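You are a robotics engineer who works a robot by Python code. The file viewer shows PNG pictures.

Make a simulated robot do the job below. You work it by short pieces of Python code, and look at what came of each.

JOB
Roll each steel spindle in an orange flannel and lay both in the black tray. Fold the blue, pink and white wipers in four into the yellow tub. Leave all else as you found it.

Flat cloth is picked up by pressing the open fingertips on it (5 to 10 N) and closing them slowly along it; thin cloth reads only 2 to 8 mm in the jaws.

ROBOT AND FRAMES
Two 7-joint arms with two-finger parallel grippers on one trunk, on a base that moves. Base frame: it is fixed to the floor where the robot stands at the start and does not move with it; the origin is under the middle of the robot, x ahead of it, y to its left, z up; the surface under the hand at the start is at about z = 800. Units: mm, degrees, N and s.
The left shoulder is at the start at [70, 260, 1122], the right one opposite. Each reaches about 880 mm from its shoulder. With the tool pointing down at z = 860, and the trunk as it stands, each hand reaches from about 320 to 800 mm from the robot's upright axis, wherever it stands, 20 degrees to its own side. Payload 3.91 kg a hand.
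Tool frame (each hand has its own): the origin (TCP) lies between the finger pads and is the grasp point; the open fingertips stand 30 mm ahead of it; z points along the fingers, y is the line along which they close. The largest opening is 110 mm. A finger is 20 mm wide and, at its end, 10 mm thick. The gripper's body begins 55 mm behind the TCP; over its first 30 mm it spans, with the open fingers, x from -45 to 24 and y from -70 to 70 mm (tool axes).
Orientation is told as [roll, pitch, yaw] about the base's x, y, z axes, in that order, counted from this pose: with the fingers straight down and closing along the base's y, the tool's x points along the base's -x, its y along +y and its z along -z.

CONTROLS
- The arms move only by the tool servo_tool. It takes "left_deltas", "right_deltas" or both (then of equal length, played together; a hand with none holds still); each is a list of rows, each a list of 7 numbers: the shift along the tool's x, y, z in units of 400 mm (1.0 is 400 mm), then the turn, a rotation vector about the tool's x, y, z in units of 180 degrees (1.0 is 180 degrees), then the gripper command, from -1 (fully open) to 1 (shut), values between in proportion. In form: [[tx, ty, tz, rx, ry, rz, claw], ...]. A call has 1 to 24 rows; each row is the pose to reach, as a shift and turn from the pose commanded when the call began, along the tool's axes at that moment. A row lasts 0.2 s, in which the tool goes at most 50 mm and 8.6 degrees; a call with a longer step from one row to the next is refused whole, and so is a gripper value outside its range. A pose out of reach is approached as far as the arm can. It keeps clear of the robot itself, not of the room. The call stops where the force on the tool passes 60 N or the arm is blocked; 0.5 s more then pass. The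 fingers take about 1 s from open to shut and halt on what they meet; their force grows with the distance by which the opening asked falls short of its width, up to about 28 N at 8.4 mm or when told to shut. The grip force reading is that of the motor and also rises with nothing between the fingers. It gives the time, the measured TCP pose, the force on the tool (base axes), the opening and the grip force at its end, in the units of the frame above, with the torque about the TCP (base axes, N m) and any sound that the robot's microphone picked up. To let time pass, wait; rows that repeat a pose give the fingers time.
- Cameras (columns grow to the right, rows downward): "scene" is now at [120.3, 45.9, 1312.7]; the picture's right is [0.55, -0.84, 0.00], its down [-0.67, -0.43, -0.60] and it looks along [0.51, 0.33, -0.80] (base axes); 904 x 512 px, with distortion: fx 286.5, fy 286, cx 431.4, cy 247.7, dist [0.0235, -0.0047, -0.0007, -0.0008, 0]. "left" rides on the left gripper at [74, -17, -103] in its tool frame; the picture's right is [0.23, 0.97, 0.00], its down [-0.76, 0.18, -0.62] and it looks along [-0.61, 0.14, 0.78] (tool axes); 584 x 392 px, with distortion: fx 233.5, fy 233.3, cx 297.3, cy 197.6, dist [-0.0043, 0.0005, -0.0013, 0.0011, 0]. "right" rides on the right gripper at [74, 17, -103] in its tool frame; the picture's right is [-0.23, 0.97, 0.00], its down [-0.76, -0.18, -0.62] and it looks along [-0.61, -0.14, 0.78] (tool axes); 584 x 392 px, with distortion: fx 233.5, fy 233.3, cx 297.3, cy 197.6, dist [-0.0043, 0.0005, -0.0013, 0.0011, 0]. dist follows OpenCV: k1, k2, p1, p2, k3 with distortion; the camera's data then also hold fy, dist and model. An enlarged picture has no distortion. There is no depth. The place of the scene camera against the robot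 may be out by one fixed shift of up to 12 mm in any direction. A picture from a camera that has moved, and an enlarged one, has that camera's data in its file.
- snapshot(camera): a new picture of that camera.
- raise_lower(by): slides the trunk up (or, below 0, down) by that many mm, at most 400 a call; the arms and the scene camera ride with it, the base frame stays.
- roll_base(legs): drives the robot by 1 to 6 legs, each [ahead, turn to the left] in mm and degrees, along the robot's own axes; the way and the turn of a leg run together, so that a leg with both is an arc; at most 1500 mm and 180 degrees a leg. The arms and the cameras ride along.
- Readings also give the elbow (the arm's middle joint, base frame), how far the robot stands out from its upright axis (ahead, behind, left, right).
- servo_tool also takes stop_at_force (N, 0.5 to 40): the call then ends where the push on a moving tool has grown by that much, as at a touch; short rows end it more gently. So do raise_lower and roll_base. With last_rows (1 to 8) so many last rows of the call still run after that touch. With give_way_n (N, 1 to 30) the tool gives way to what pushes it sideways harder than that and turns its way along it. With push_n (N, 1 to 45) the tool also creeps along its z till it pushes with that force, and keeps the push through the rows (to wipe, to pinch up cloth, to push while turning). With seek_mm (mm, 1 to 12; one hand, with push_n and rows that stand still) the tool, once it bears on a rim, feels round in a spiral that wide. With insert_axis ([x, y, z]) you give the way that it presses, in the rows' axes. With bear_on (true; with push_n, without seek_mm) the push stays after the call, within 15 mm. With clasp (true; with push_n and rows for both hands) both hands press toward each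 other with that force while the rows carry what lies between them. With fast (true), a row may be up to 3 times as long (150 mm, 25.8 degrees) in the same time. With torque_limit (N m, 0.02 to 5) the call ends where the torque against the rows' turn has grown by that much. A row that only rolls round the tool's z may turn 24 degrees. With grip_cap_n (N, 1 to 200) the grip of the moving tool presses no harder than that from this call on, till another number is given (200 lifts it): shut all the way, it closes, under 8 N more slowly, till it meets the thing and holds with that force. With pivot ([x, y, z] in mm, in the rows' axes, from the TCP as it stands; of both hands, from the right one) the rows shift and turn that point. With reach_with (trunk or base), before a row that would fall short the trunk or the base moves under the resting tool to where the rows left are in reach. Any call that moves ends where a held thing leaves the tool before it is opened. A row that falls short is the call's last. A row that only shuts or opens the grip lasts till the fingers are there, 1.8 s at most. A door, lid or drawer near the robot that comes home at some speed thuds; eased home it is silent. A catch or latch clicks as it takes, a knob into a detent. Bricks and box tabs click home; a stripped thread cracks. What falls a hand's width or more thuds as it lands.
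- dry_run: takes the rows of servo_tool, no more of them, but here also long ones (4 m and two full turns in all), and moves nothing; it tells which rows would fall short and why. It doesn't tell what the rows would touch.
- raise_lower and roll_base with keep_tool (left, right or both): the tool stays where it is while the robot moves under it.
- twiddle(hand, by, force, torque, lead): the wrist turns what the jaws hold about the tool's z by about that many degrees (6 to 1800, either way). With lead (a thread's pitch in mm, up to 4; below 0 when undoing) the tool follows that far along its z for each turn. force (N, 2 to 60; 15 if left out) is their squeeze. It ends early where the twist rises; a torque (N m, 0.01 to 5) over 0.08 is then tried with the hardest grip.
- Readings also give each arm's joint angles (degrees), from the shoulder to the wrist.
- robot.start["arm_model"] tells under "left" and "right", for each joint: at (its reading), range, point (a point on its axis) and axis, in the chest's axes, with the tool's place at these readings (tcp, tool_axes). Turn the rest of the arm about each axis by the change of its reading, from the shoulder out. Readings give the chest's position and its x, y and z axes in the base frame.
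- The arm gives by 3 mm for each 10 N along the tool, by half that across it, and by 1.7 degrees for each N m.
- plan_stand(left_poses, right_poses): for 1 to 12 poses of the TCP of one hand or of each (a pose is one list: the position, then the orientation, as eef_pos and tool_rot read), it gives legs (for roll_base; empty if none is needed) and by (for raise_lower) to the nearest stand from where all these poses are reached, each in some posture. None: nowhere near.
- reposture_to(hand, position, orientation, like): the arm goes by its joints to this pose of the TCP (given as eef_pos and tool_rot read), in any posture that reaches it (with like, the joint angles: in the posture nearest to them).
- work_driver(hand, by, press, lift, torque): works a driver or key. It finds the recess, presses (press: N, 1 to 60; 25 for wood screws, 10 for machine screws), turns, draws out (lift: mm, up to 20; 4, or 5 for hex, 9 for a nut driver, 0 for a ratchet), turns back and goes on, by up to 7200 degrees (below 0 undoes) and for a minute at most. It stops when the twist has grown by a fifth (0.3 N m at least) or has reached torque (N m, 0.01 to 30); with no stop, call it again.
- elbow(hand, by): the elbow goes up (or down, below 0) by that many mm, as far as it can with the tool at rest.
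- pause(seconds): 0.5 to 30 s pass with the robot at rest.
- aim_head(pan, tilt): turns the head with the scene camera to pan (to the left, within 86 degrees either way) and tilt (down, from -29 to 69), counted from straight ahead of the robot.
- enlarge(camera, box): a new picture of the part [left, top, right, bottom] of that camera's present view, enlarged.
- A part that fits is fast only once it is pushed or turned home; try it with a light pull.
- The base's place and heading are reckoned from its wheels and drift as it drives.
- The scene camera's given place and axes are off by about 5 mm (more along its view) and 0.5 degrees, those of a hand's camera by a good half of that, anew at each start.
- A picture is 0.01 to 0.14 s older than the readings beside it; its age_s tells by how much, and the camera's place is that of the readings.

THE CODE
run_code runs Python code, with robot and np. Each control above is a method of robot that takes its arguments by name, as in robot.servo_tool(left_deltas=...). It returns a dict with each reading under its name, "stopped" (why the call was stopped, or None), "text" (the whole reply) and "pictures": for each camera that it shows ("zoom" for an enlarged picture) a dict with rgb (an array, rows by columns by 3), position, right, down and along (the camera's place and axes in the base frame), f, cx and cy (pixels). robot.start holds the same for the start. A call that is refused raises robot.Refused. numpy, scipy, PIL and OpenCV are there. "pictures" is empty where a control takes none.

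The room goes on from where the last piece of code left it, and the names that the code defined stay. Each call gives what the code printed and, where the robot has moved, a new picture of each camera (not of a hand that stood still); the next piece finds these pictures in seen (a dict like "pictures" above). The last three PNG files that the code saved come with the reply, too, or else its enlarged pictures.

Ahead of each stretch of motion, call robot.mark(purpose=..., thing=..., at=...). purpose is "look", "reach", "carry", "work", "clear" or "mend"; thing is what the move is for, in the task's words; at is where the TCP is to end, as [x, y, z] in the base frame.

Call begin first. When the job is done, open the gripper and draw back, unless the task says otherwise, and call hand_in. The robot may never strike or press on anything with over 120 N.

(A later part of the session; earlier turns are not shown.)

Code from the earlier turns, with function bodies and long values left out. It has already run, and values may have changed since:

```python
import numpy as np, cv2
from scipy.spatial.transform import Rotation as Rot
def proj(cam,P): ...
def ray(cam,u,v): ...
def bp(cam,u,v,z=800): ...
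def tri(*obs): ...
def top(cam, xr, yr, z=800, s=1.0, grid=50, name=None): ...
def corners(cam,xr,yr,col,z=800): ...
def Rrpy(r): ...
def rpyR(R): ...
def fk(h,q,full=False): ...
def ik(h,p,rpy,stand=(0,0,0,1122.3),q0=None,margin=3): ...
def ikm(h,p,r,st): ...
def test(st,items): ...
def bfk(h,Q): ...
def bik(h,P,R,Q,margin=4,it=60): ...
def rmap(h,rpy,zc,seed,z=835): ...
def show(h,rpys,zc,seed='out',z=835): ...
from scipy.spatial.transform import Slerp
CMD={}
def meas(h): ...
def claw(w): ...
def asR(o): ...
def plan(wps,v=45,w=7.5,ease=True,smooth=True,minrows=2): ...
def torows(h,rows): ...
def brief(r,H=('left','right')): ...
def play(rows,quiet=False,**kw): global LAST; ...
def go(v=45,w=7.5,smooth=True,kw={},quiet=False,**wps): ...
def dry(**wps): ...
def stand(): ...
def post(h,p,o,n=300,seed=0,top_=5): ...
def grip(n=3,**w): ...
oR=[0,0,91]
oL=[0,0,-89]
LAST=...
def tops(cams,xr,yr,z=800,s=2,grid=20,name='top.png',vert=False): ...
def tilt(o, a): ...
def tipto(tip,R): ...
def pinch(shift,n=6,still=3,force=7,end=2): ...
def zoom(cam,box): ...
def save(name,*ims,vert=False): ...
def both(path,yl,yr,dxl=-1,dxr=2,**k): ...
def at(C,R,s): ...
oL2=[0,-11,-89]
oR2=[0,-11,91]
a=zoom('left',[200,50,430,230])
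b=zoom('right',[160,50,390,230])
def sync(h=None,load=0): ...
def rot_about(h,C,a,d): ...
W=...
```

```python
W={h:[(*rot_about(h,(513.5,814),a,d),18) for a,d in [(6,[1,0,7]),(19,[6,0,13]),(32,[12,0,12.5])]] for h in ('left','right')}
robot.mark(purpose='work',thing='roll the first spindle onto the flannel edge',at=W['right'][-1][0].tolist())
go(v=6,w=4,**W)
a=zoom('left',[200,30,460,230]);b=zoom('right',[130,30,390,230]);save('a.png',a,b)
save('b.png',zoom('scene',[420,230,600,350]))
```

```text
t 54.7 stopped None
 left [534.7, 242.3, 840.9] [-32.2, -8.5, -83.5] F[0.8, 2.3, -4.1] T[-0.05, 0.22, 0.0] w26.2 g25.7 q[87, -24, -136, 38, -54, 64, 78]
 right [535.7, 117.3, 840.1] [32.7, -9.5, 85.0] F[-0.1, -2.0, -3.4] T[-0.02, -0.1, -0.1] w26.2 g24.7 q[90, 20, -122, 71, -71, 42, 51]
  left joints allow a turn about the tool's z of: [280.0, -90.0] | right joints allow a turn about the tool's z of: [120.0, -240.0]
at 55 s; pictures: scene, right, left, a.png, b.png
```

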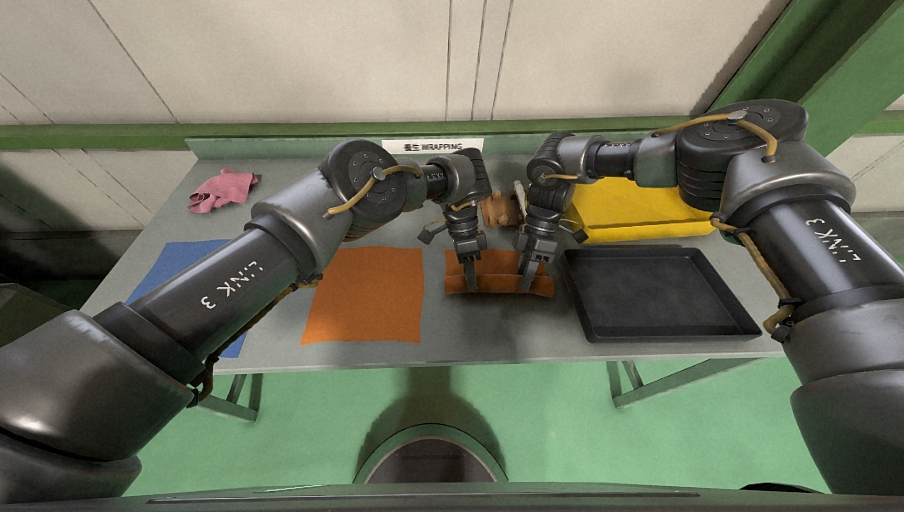

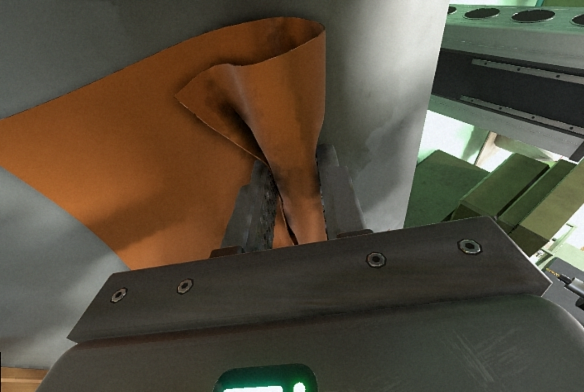

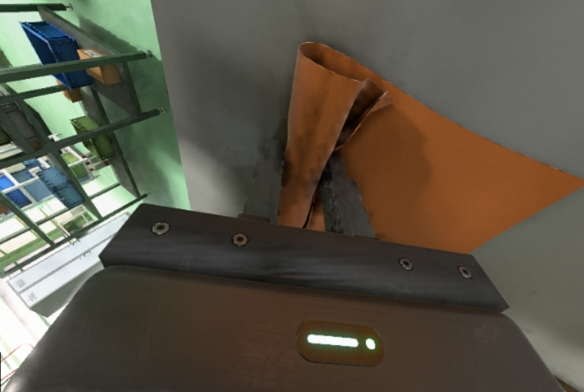

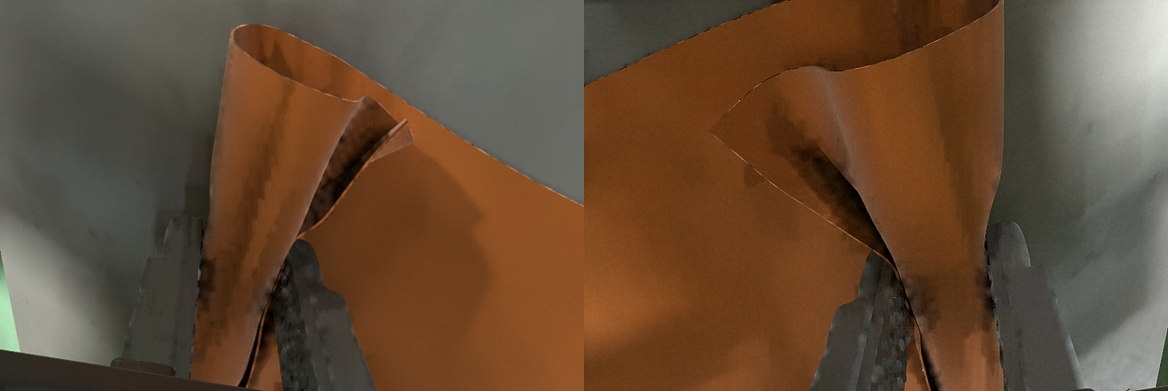

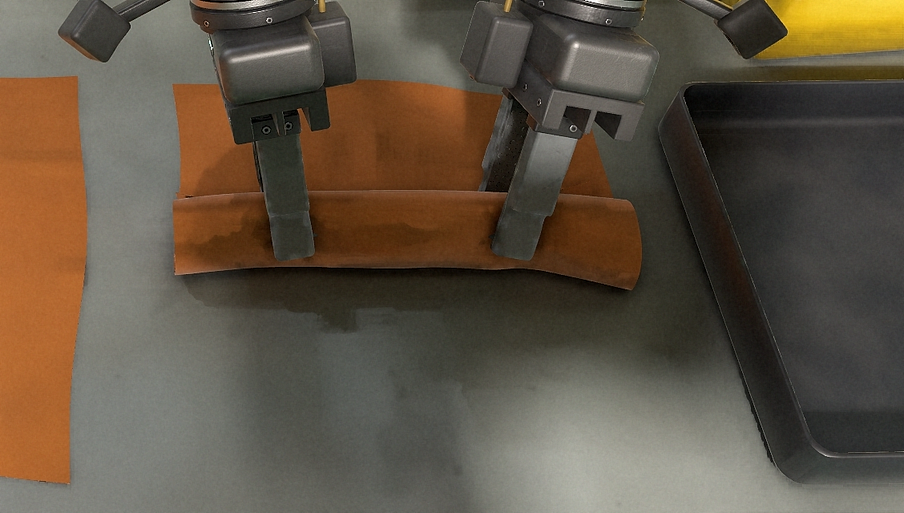

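```python
robot.mark(purpose='clear',thing='first spindle in its flannel',at=[530,180,880])
rows={}
for h in ('left','right'):
    p,R=CMD[h];z=R[:,2];nr=R[:,1]*np.sign(R[2,1])
    rows[h]=[(p+[0,0,-2],R,22),(p+[0,0,-2.5],R,28),(p+[0,0,-2.5]+1.5*nr,R,33),(p+[0,0,-2.5]+3*nr,R,37),(p+[0,0,-2.5]+3*nr,R,37),(p+3*nr-5*z,R,38),(p+3*nr-14*z,R,40),(p+3*nr-26*z,R,40)]
play(rows)
go(left=[([552,262,885],tilt(oL2,20),40),([500,400,900],oL,28)],right=[([550,125,880],tilt(oR2,20),40),([516,178,880],oR,10)],v=[20,35])
a=zoom('left',[200,100,460,260]);b=zoom('right',[130,30,390,230]);save('a.png',a,b)
save('b.png',zoom('scene',[420,230,600,350]))
```

```text
t 56.6 stopped None
 left [546.1, 247.2, 865.9] [-32.0, -8.6, -83.5] F[1.3, 0.8, -1.0] T[-0.12, 0.23, 0.0] w40.2 g0.1 q[89, -23, -136, 38, -55, 67, 78]
 right [546.6, 112.4, 865.4] [32.5, -9.6, 85.1] F[-0.3, -0.1, -0.2] T[0.02, -0.01, -0.02] w39.1 g0.0 q[93, 20, -123, 70, -73, 45, 49]
  left joints allow a turn about the tool's z of: [280.0, -90.0] | right joints allow a turn about the tool's z of: [120.0, -240.0]
t 58.5 stopped None
 left [500.1, 400.1, 900.4] [0.2, -0.3, -89.0] F[0.4, -0.2, 0.2] T[0.01, 0.06, -0.02] w29.2 g0.0 q[100, 7, -114, 106, -65, 4, 98]
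 right [515.7, 178.5, 879.7] [0.0, -0.1, 91.2] F[0.0, -0.2, 0.3] T[0.03, 0.0, 0.0] w10.0 g0.0 q[97, 21, -114, 109, -68, -1, 86]
  left joints allow a turn about the tool's z of: [280.0, -70.0] | right joints allow a turn about the tool's z of: [90.0, -260.0]
at 59 s; pictures: scene, right, left, a.png, b.png
```

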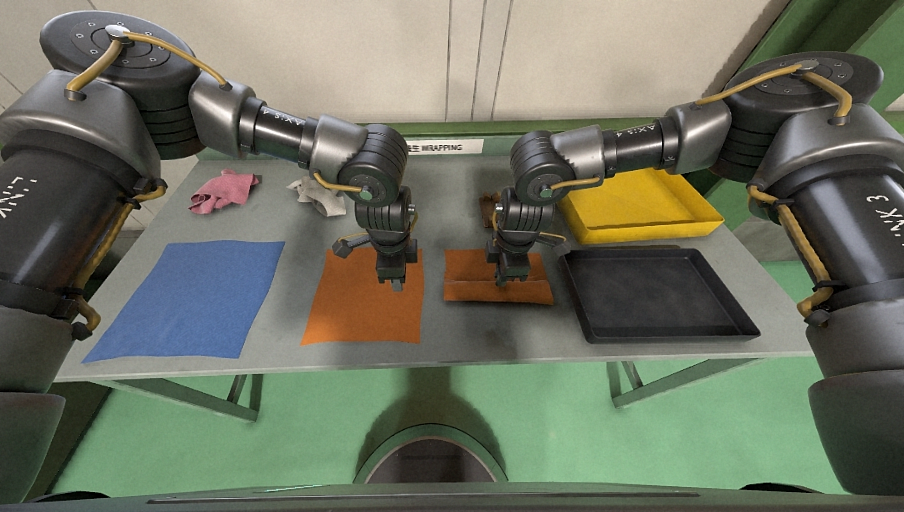

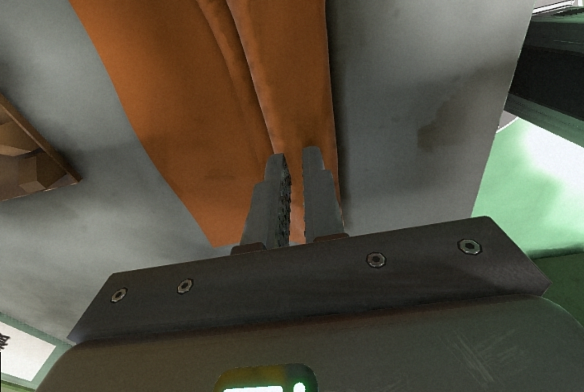

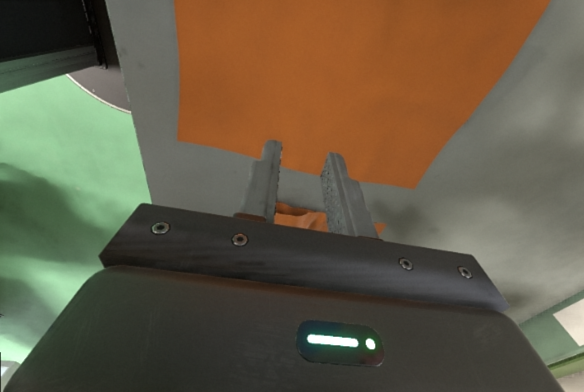

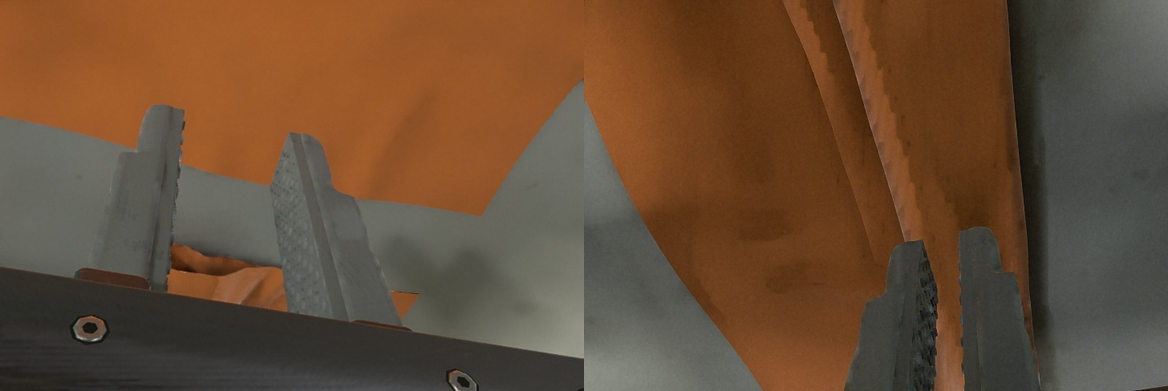

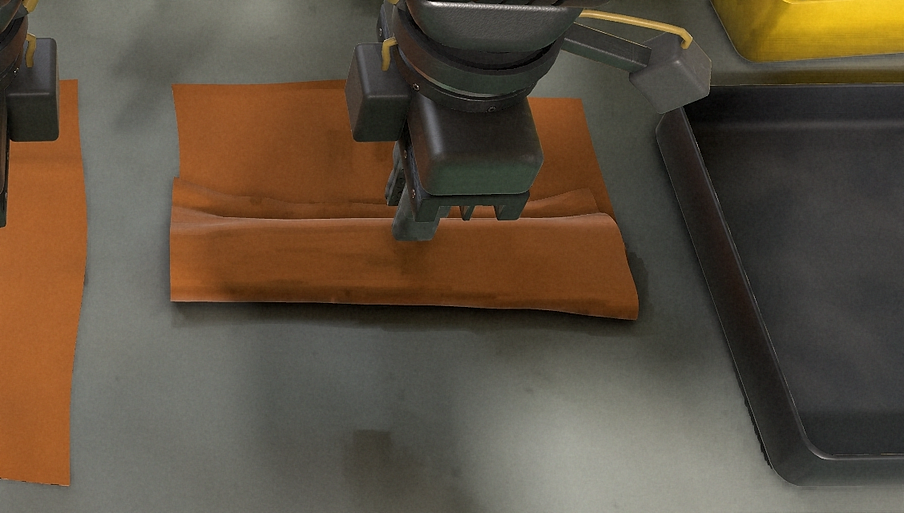

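```python
tops([seen['right'],zoom('scene',[420,230,600,350])],(440,680),(20,330),z=814,s=2.5)
save('a.png',zoom('right',[150,0,400,170]),zoom('left',[255,180,355,245]))
print(LAST['chest position'],seen['right']['position'])
```

```text
[40.3, 331.9, 1206.1] [500.3 104.4 981.4]
at 59 s; pictures: top.png, a.png
```

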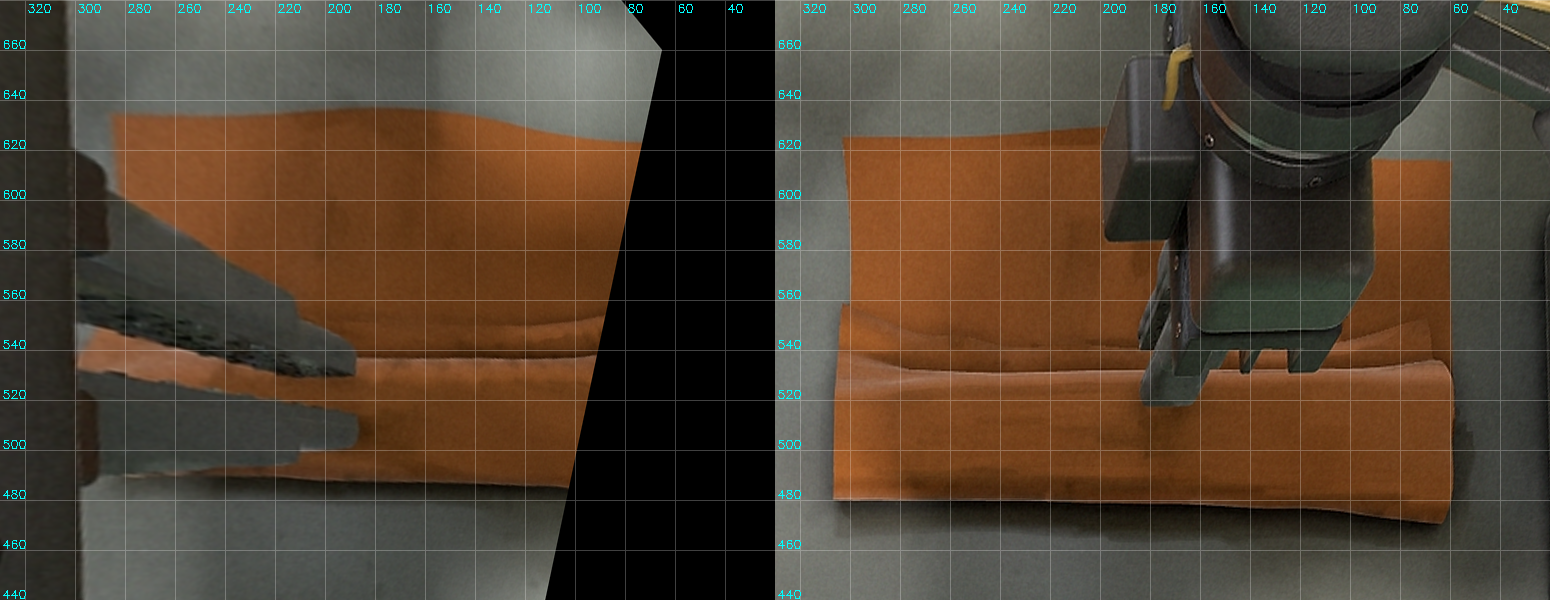

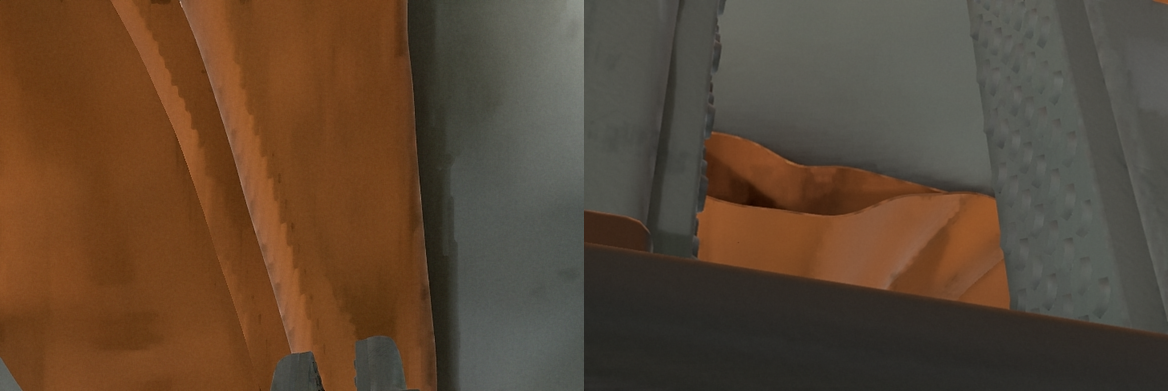

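```python
sync()
def stroke(h,c0,y,o,ztop,back=18,L=68,force=6,n=8,gap=8,via=None,d=np.array([1.,0,0])):
    p0=np.array([c0,y,ztop+30+1.0])-back*d
    go(**{h:([(via,o,gap)] if via is not None else [])+[(p0,o,gap)]},v=18,quiet=True)
    R=asR(o)
    r=play({h:[(p0,R,gap)]*2+[(p0+d*L*(k+1)/n,R,gap) for k in range(n)]},push_n=force)
    return r
robot.mark(purpose='work',thing='roll the first spindle in its flannel',at=[573,180,858])
r=stroke('right',523,180,oR,827)
save('a.png',zoom('right',[150,0,400,170]),zoom('left',[255,180,355,245]))
tops([robot.snapshot(camera='right')['pictures']['right'],zoom('scene',[420,220,600,340])],(440,680),(20,330),z=814,s=2.5)
```

```text
t 62.4 stopped None
 right [573.0, 180.1, 848.6] [0.1, 0.0, 91.0] F[0.2, -0.1, 0.6] T[0.01, 0.04, 0.01] w7.9 g0.0 q[93, 18, -115, 92, -66, 2, 73]
  right joints allow a turn about the tool's z of: [100.0, -260.0]
at 62 s; pictures: scene, right, a.png, top.png
```

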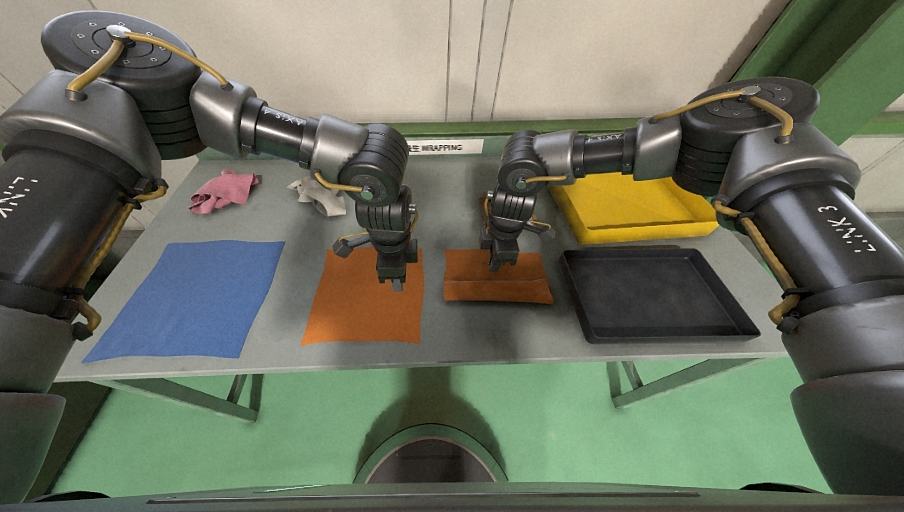

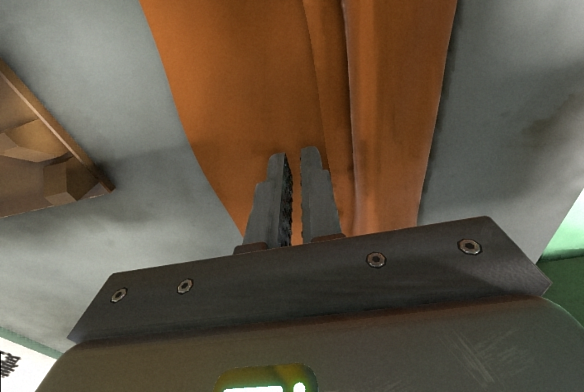

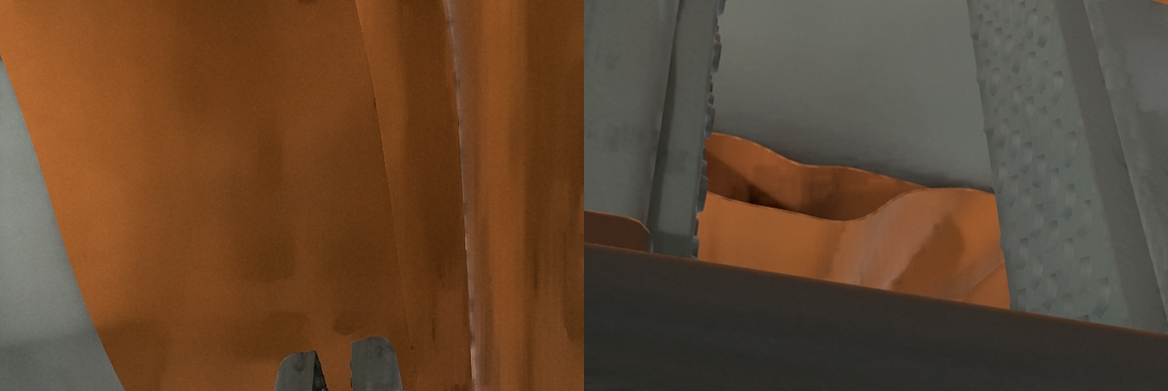

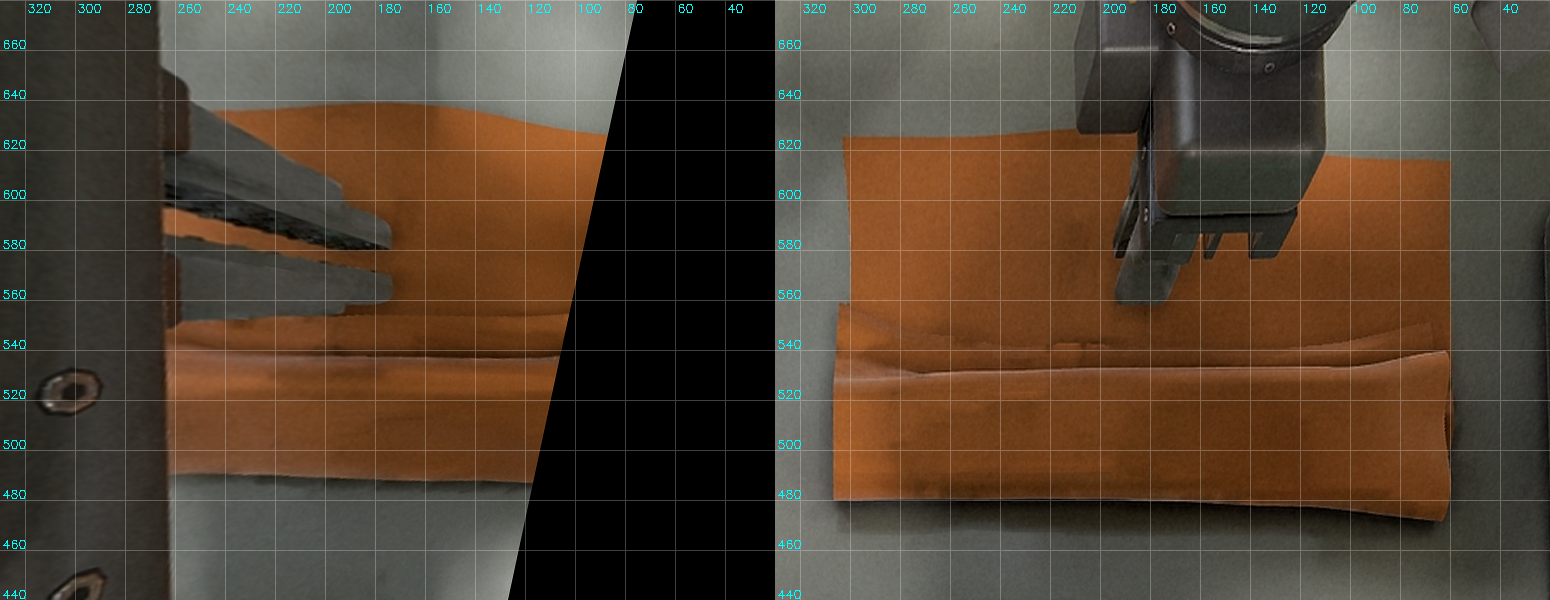

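```python
robot.mark(purpose='mend',thing='roll the first spindle in its flannel',at=[538,180,856])
go(right=[([560,180,868],oR,8),([520,180,868],oR,8),([512,180,859],oR,8)],v=18,quiet=True)
p0,R=CMD['right']
r=play({'right':[(p0,R,8)]*4},push_n=6)
c1=robot.snapshot(camera='right')['pictures']['right']
p0,R=CMD['right']
r=play({'right':[(p0+[6.5*(k+1),0,0],R,8) for k in range(4)]},push_n=6)
c2=robot.snapshot(camera='right')['pictures']['right']
tops([c1,c2,zoom('scene',[420,220,600,340])],(460,660),(40,320),z=814,s=2)
```

```text
t 64.9 stopped None
 right [511.5, 179.5, 855.3] [-0.2, 0.0, 91.0] F[-0.1, -1.3, 8.0] T[0.04, -0.04, 0.0] w7.9 g0.0 q[92, 21, -113, 108, -68, -4, 85]
  right joints allow a turn about the tool's z of: [90.0, -260.0]
t 66.1 stopped None
 right [536.9, 180.4, 855.4] [0.0, 0.0, 91.0] F[-0.8, -0.1, 4.5] T[0.06, 0.11, 0.0] w8.2 g0.3 q[93, 20, -113, 101, -68, -2, 80]
  right joints allow a turn about the tool's z of: [90.0, -260.0]
at 66 s; pictures: scene, right, top.png
```

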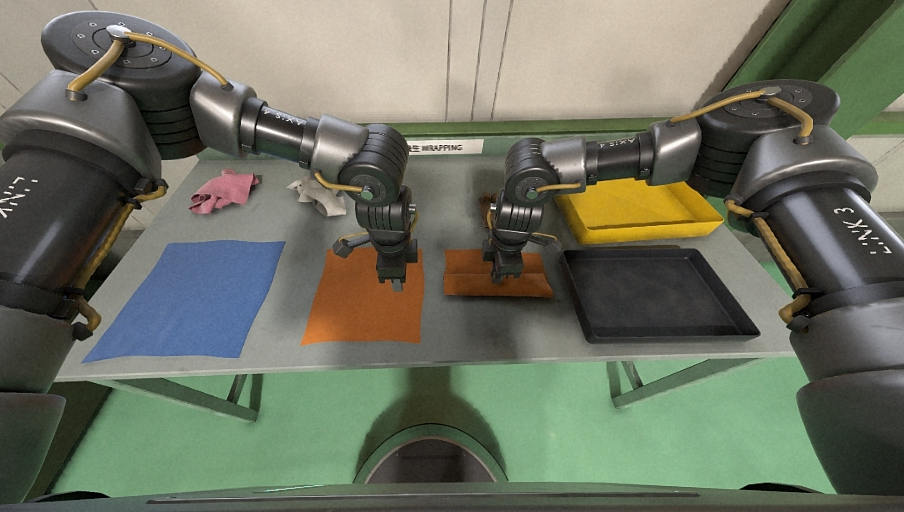

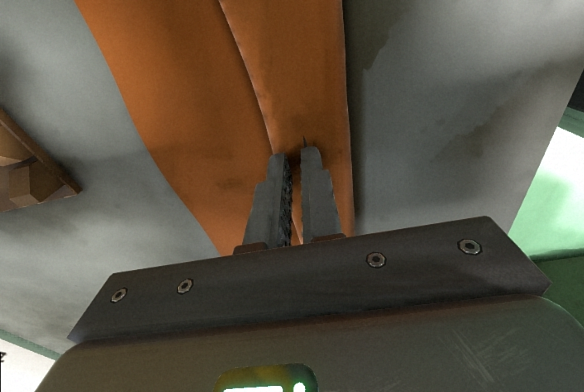

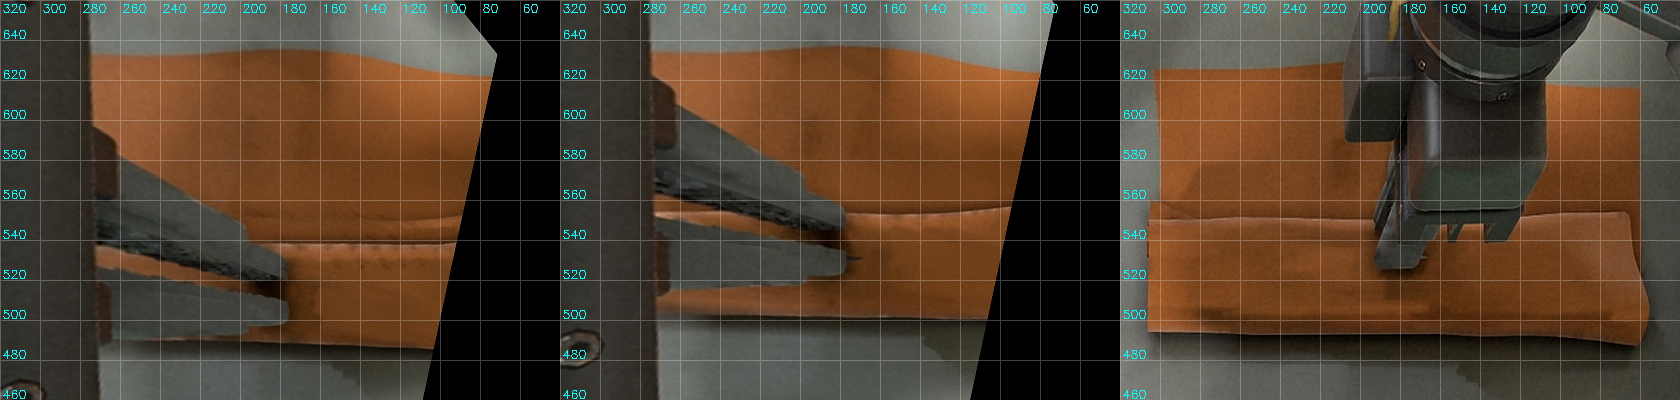

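```python
robot.mark(purpose='work',thing='roll the first spindle in its flannel',at=[554,180,856])
p0,R=CMD['right']
r=play({'right':[(p0+[6*(k+1),0,0],R,8) for k in range(3)]},push_n=6)
c1=robot.snapshot(camera='right')['pictures']['right']
p0,R=CMD['right']
r=play({'right':[(p0+[0,0,dz],R,8) for dz in (2,4,7,11)]})
c2=robot.snapshot(camera='right')['pictures']['right']
tops([c1,c2,zoom('scene',[420,220,600,340])],(460,660),(40,320),z=814,s=2)
```

```text
t 67.2 stopped None
 right [555.6, 179.8, 853.1] [-0.1, 0.0, 91.0] F[0.1, -0.4, 0.0] T[0.05, 0.01, 0.01] w7.9 g0.1 q[92, 19, -113, 97, -68, 0, 76]
  right joints allow a turn about the tool's z of: [100.0, -260.0]
t 68.5 stopped None
 right [555.9, 179.7, 864.0] [-0.1, 0.0, 91.0] F[-0.4, 0.0, -0.3] T[0.01, -0.06, -0.01] w7.9 g0.0 q[93, 20, -112, 98, -69, 0, 77]
  right joints allow a turn about the tool's z of: [100.0, -260.0]
at 68 s; pictures: scene, right, top.png
```

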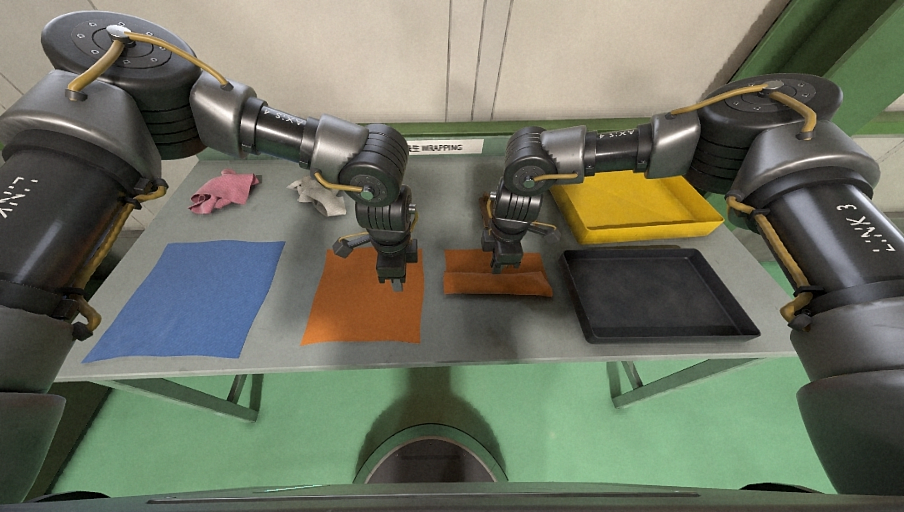

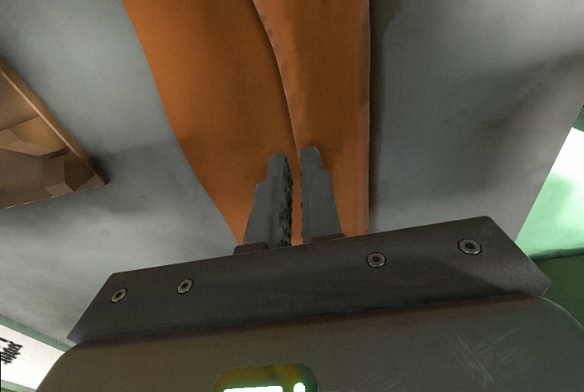

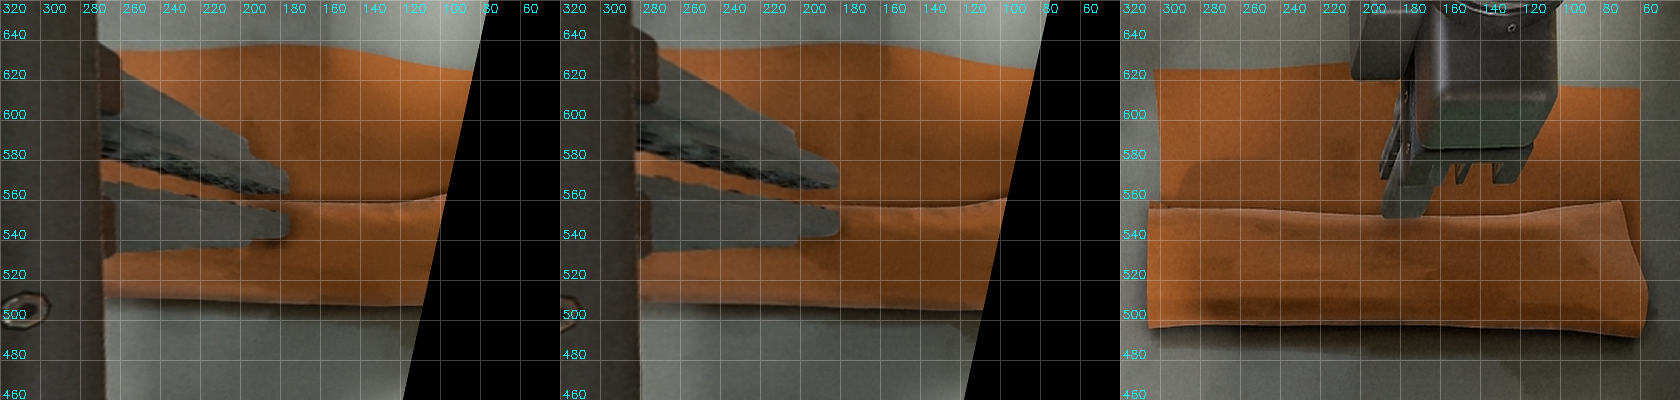

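```python
sync()
oL2=[0,-9,-89];oR2=[0,-9,91]
robot.mark(purpose='mend',thing='snug the flannel round the first spindle',at=tipto([557,122,803],oR2).tolist())
go(left=[(tipto([545,290,850],oL2),oL2,0),(tipto([555,238,832],oL2),oL2,0)],right=[(tipto([556,140,840],oR2),oR2,0),(tipto([555,122,832],oR2),oR2,0)],v=[35,25],quiet=True)
r=go(left=[(tipto([558,238,816],oL2),oL2,0),(tipto([557,238,802],oL2),oL2,0)],right=[(tipto([558,122,816],oR2),oR2,0),(tipto([557,122,802],oR2),oR2,0)],v=5,kw=dict(stop_at_force=9))
a=zoom('left',[170,30,430,230]);b=zoom('right',[160,30,420,230]);save('a.png',a,b)
tops([seen['left'],seen['right'],zoom('scene',[420,220,600,340])],(460,660),(40,320),z=814,s=2)
```

```text
t 72.2 stopped None
 left [556.8, 242.8, 832.7] [0.1, -8.8, -89.1] F[0.6, -0.4, 2.9] T[0.02, 0.0, -0.01] w0.0 g21.8 q[90, -13, -116, 69, -56, 10, 85]
 right [556.4, 117.2, 833.0] [-0.3, -8.6, 91.0] F[0.3, -0.7, 3.9] T[0.05, -0.07, 0.0] w0.0 g21.5 q[89, 33, -112, 99, -60, 0, 64]
  left joints allow a turn about the tool's z of: [280.0, -100.0] | right joints allow a turn about the tool's z of: [110.0, -240.0]
at 72 s; pictures: scene, right, left, a.png, top.png
```

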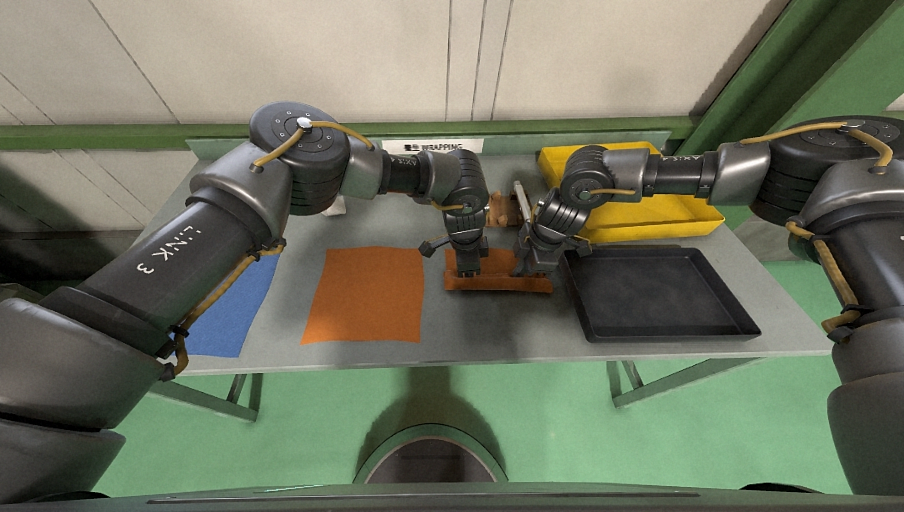

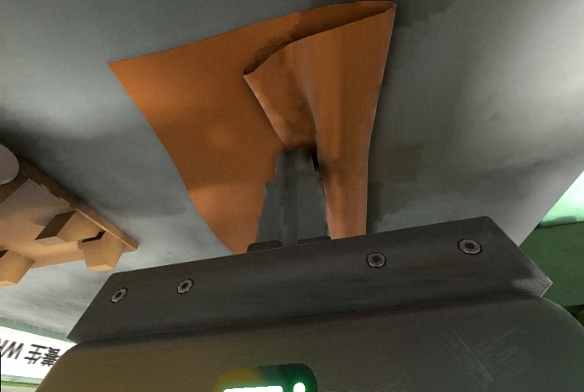

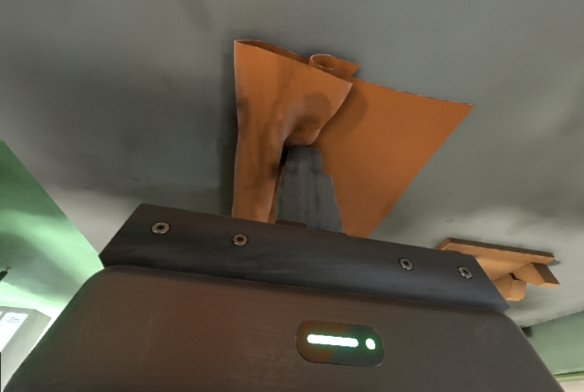

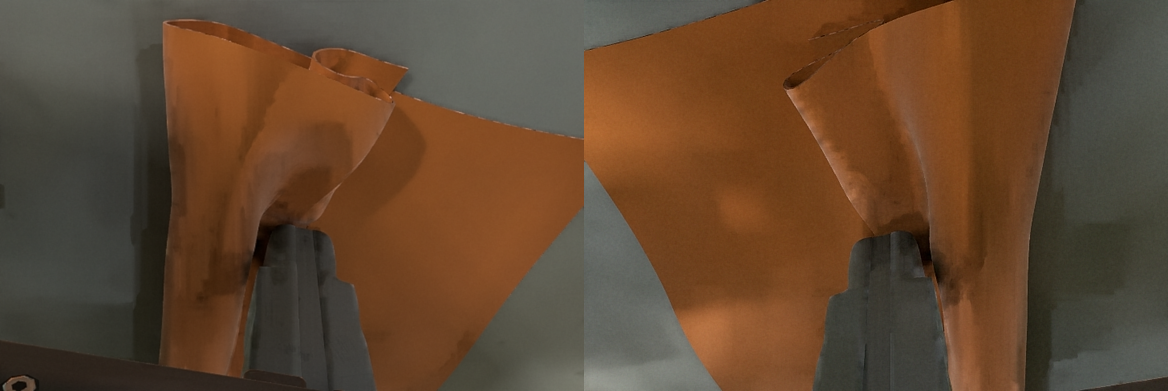

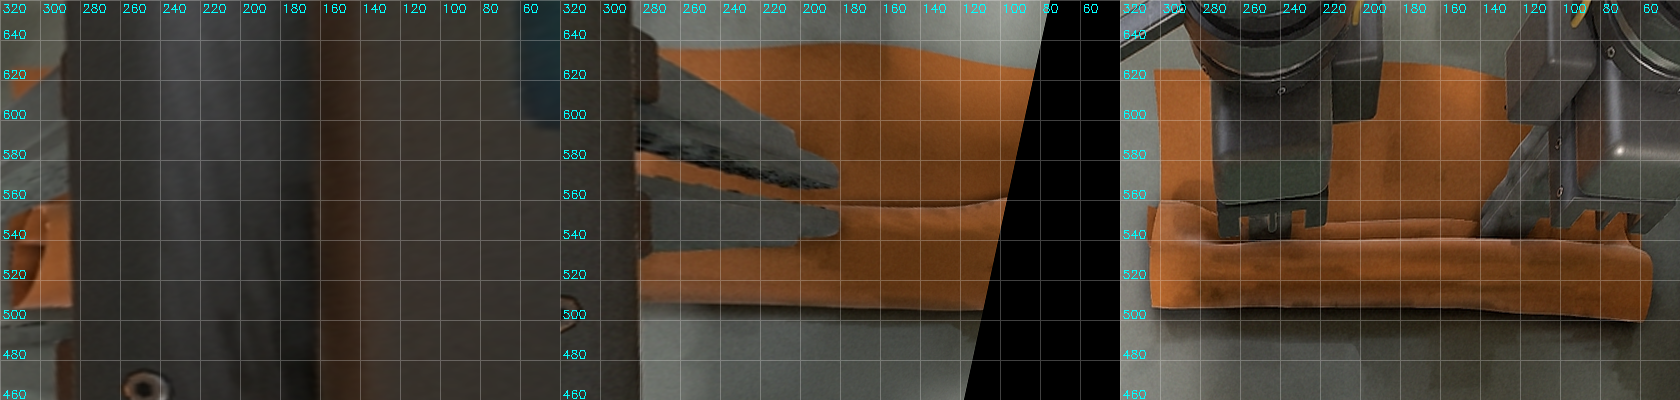

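```python
sync()
def snap(c): return robot.snapshot(camera=c)['pictures'][c]
robot.mark(purpose='work',thing='roll the first spindle in its flannel',at=[566,180,856])
go(left=[(tipto([559,238,815],oL2),oL2,0),(tipto([559,246,838],oL2),oL2,8),([520,345,880],oL,20),([500,385,900],oL,28)],
   right=[(tipto([559,122,815],oR2),oR2,0),(tipto([556,126,838],oR2),oR2,8),([520,172,868],oR,8),([514,180,858],oR,8)],v=[10,16,30,25],quiet=True)
p0,R=CMD['right']
r=play({'right':[(p0,R,8)]*2+[(p0+[6.5*(k+1),0,0],R,8) for k in range(8)]},push_n=6)
c1=snap('right')
tops([c1,zoom('scene',[420,220,600,340])],(480,680),(40,320),z=814,s=2.5)
save('a.png',zoom('left',[235,150,395,250]))
```

```text
t 77.2 stopped None
 right [565.6, 180.6, 856.7] [0.3, -0.1, 90.7] F[-0.6, -0.4, 6.1] T[-0.01, 0.14, 0.02] w8.1 g0.2 q[92, 19, -112, 94, -68, 1, 74]
  right joints allow a turn about the tool's z of: [100.0, -260.0]
at 77 s; pictures: scene, right, left, top.png, a.png
```

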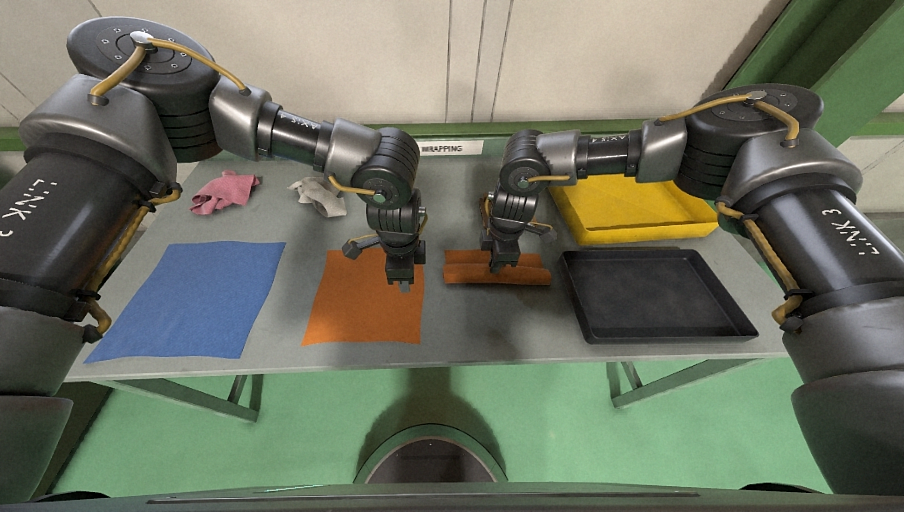

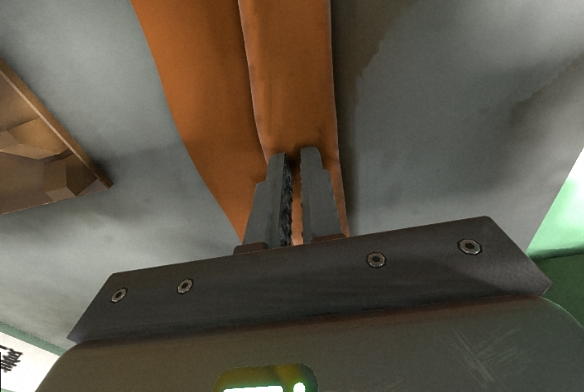

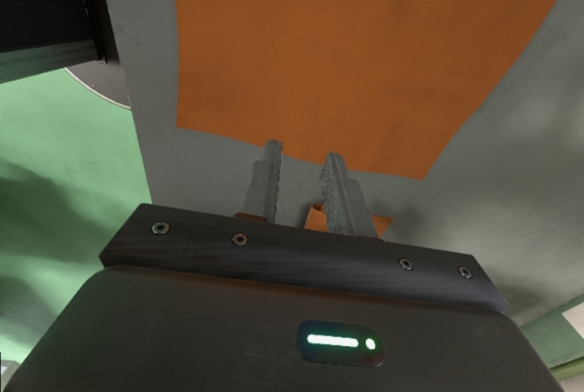

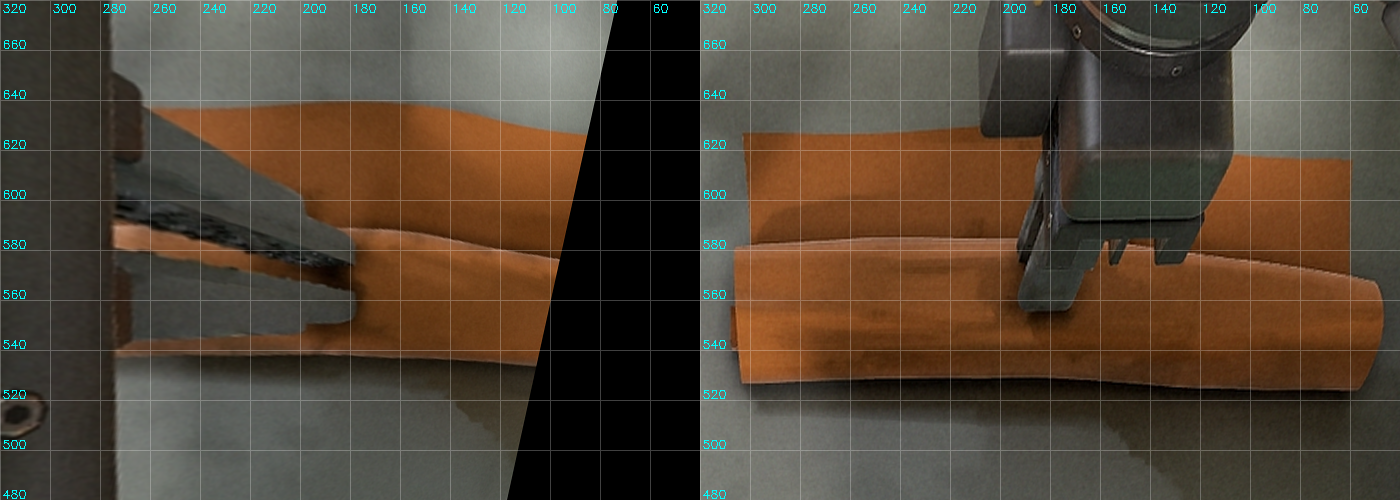

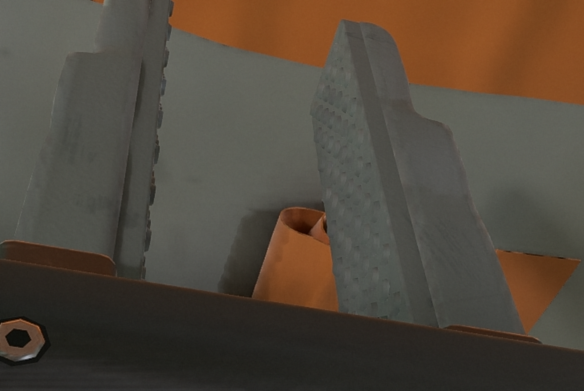

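```python
robot.mark(purpose='mend',thing='roll the first spindle back to shorten the flap',at=[487,180,856])
p0,R=CMD['right'];R=Rrpy(oR)
r=play({'right':[(p0+[-7*(k+1),0,0],R,8) for k in range(8)]},push_n=6)
c1=snap('right')
def hop(h,x,y,o,z=857.5,up=9):
    p0,_=CMD[h];m=meas(h)[0]
    go(**{h:[([p0[0],p0[1],m[2]+up*0.7],o,8),([(p0[0]+x)/2,y,max(m[2],z)+up],o,8),([x,y,z+up*0.6],o,8),([x,y,z],o,8)]},v=[7,18,18,7],quiet=True)
def push(h,dx,n=8,force=6,still=1):
    p0,R=CMD[h]
    return play({h:[(p0,R,8)]*still+[(p0+[dx*(k+1)/n,0,0],R,8) for k in range(n)]},push_n=force)
hop('right',542,180,oR)
push('right',-54)
c2=snap('right')
tops([c1,c2,zoom('scene',[420,230,600,350])],(440,660),(40,320),z=814,s=2)
save('a.png',zoom('left',[235,150,395,250]))
```

```text
t 79.4 stopped None
 right [510.5, 179.3, 853.8] [-0.3, 0.0, 91.3] F[-0.4, -0.2, 2.2] T[0.05, 0.04, 0.0] w7.9 g0.0 q[91, 22, -111, 107, -70, -6, 84]
  right joints allow a turn about the tool's z of: [90.0, -260.0]
t 83.1 stopped None
 right [487.7, 180.4, 849.0] [0.3, -0.1, 91.3] F[0.1, -0.4, 0.3] T[0.06, 0.02, 0.0] w7.9 g0.2 q[89, 22, -110, 112, -71, -8, 87]
  right joints allow a turn about the tool's z of: [80.0, -260.0]
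at 83 s; pictures: scene, right, top.png, a.png
```

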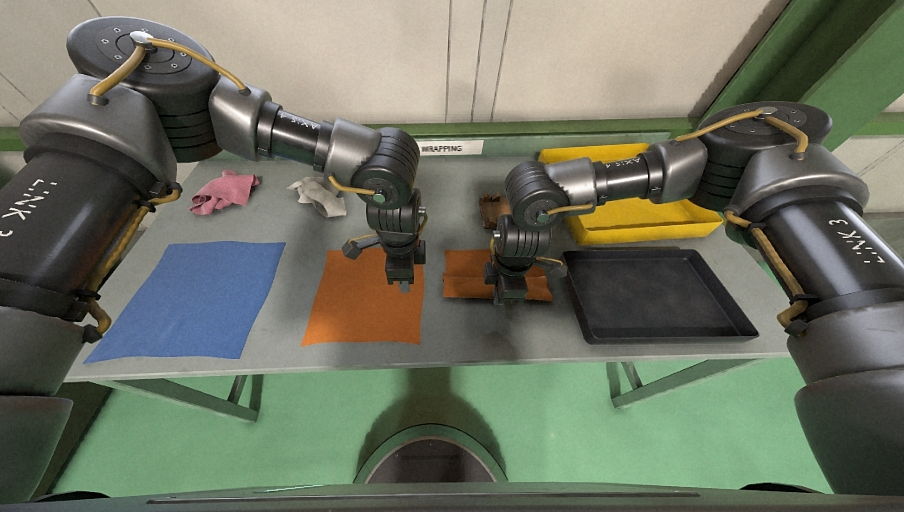

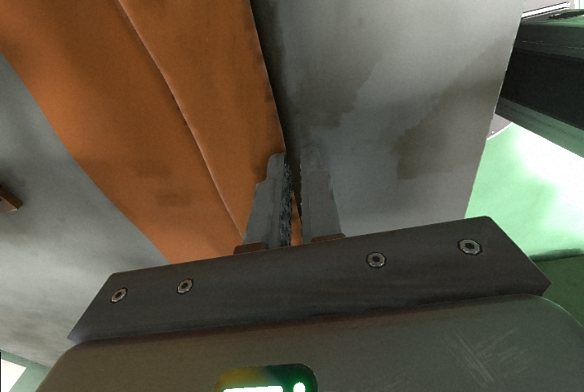

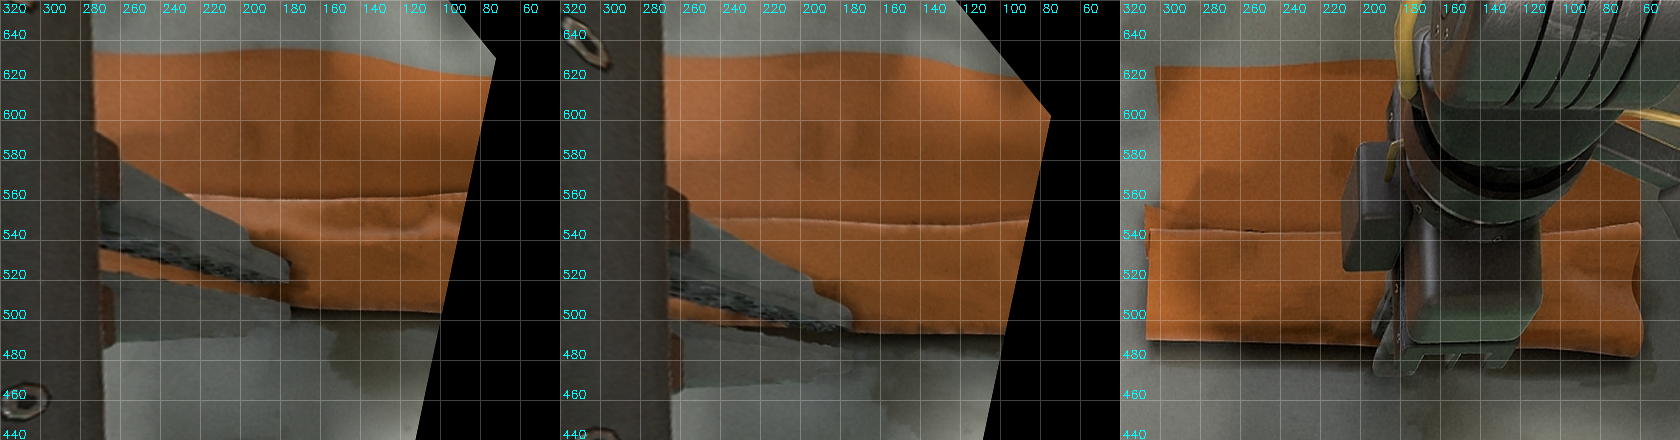

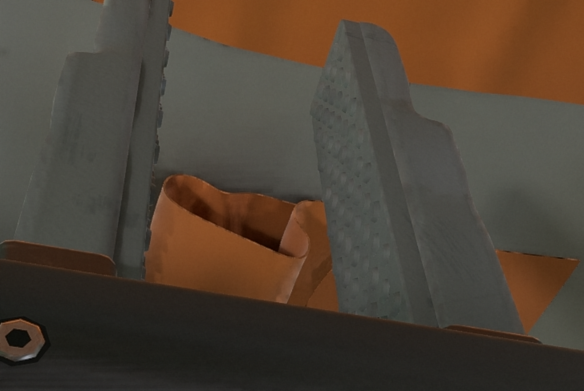

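```python
sync()
PHI=27
def palmR(yaw=181,phi=None): return tilt([0,0,yaw],-(90-(phi or PHI)))
def palm(c,s,y,off=0,r=13.3,R=None):
    R=palmR() if R is None else R
    n=R[:,0];u=R[:,2]
    return np.array([c,y,799.8+r])+(r+10+off)*n+(s-30)*u
RP=palmR();print(RP.round(2),rpyR(RP))
p1=palm(515,42,180,12)
print(p1,palm(470,3,180),palm(670,48,180))
for s in post('right',p1,RP,top_=3): print(s)
for s in post('right',palm(470,3,180),RP,top_=3): print(s)
mid=Slerp([0,1],Rot.from_matrix([CMD['right'][1],RP]))(0.5).as_matrix()
dry(right=[([490,180,880],oR,30),([510,180,900],mid,60),(p1+[0,0,20],RP,90),(p1,RP,90),(palm(470,3,180),RP,90),(palm(520,48,180),RP,90),(palm(670,48,180),RP,90)])
```

```text
[[ 0.5  0.   0.9]
 [ 0.  -1.   0. ]
 [ 0.9  0.  -0.5]] [   2.    63.  -177.8]
[541.7 180.6 839.1] [456.5 180.4 846.1] [696.6 180.4 825.7]
([76.0, 23.0, -127.0, 120.0, -29.0, -95.0, -28.0], 20.0, [413.0, -385.0, -104.0])
([76.0, 23.0, -127.0, 120.0, -29.0, -95.0, -29.0], 20.0, [413.0, -385.0, -104.0])
([76.0, 23.0, -126.0, 120.0, -30.0, -95.0, -28.0], 20.0, [412.0, -386.0, -106.0])
([-7.0, 10.0, -52.0, 131.0, 71.0, -41.0, 148.0], 12.7, [42.0, -299.0, -377.0])
([-7.0, 10.0, -52.0, 131.0, 71.0, -41.0, 148.0], 12.7, [41.0, -299.0, -377.0])
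([-8.0, 9.0, -51.0, 131.0, 70.0, -41.0, 148.0], 12.7, [39.0, -297.0, -377.0])
right hand would fall short: row 3, 4, 5, 6, 7 (row 3: joint 3, 5 at its end (1 is at the shoulder); short by 27.0 mm and 28.0 degrees; another posture of the arm reaches the last pose; with reach_with the robot looks for a place from which the rows are in reach)
at 83 s; pictures: scene
```

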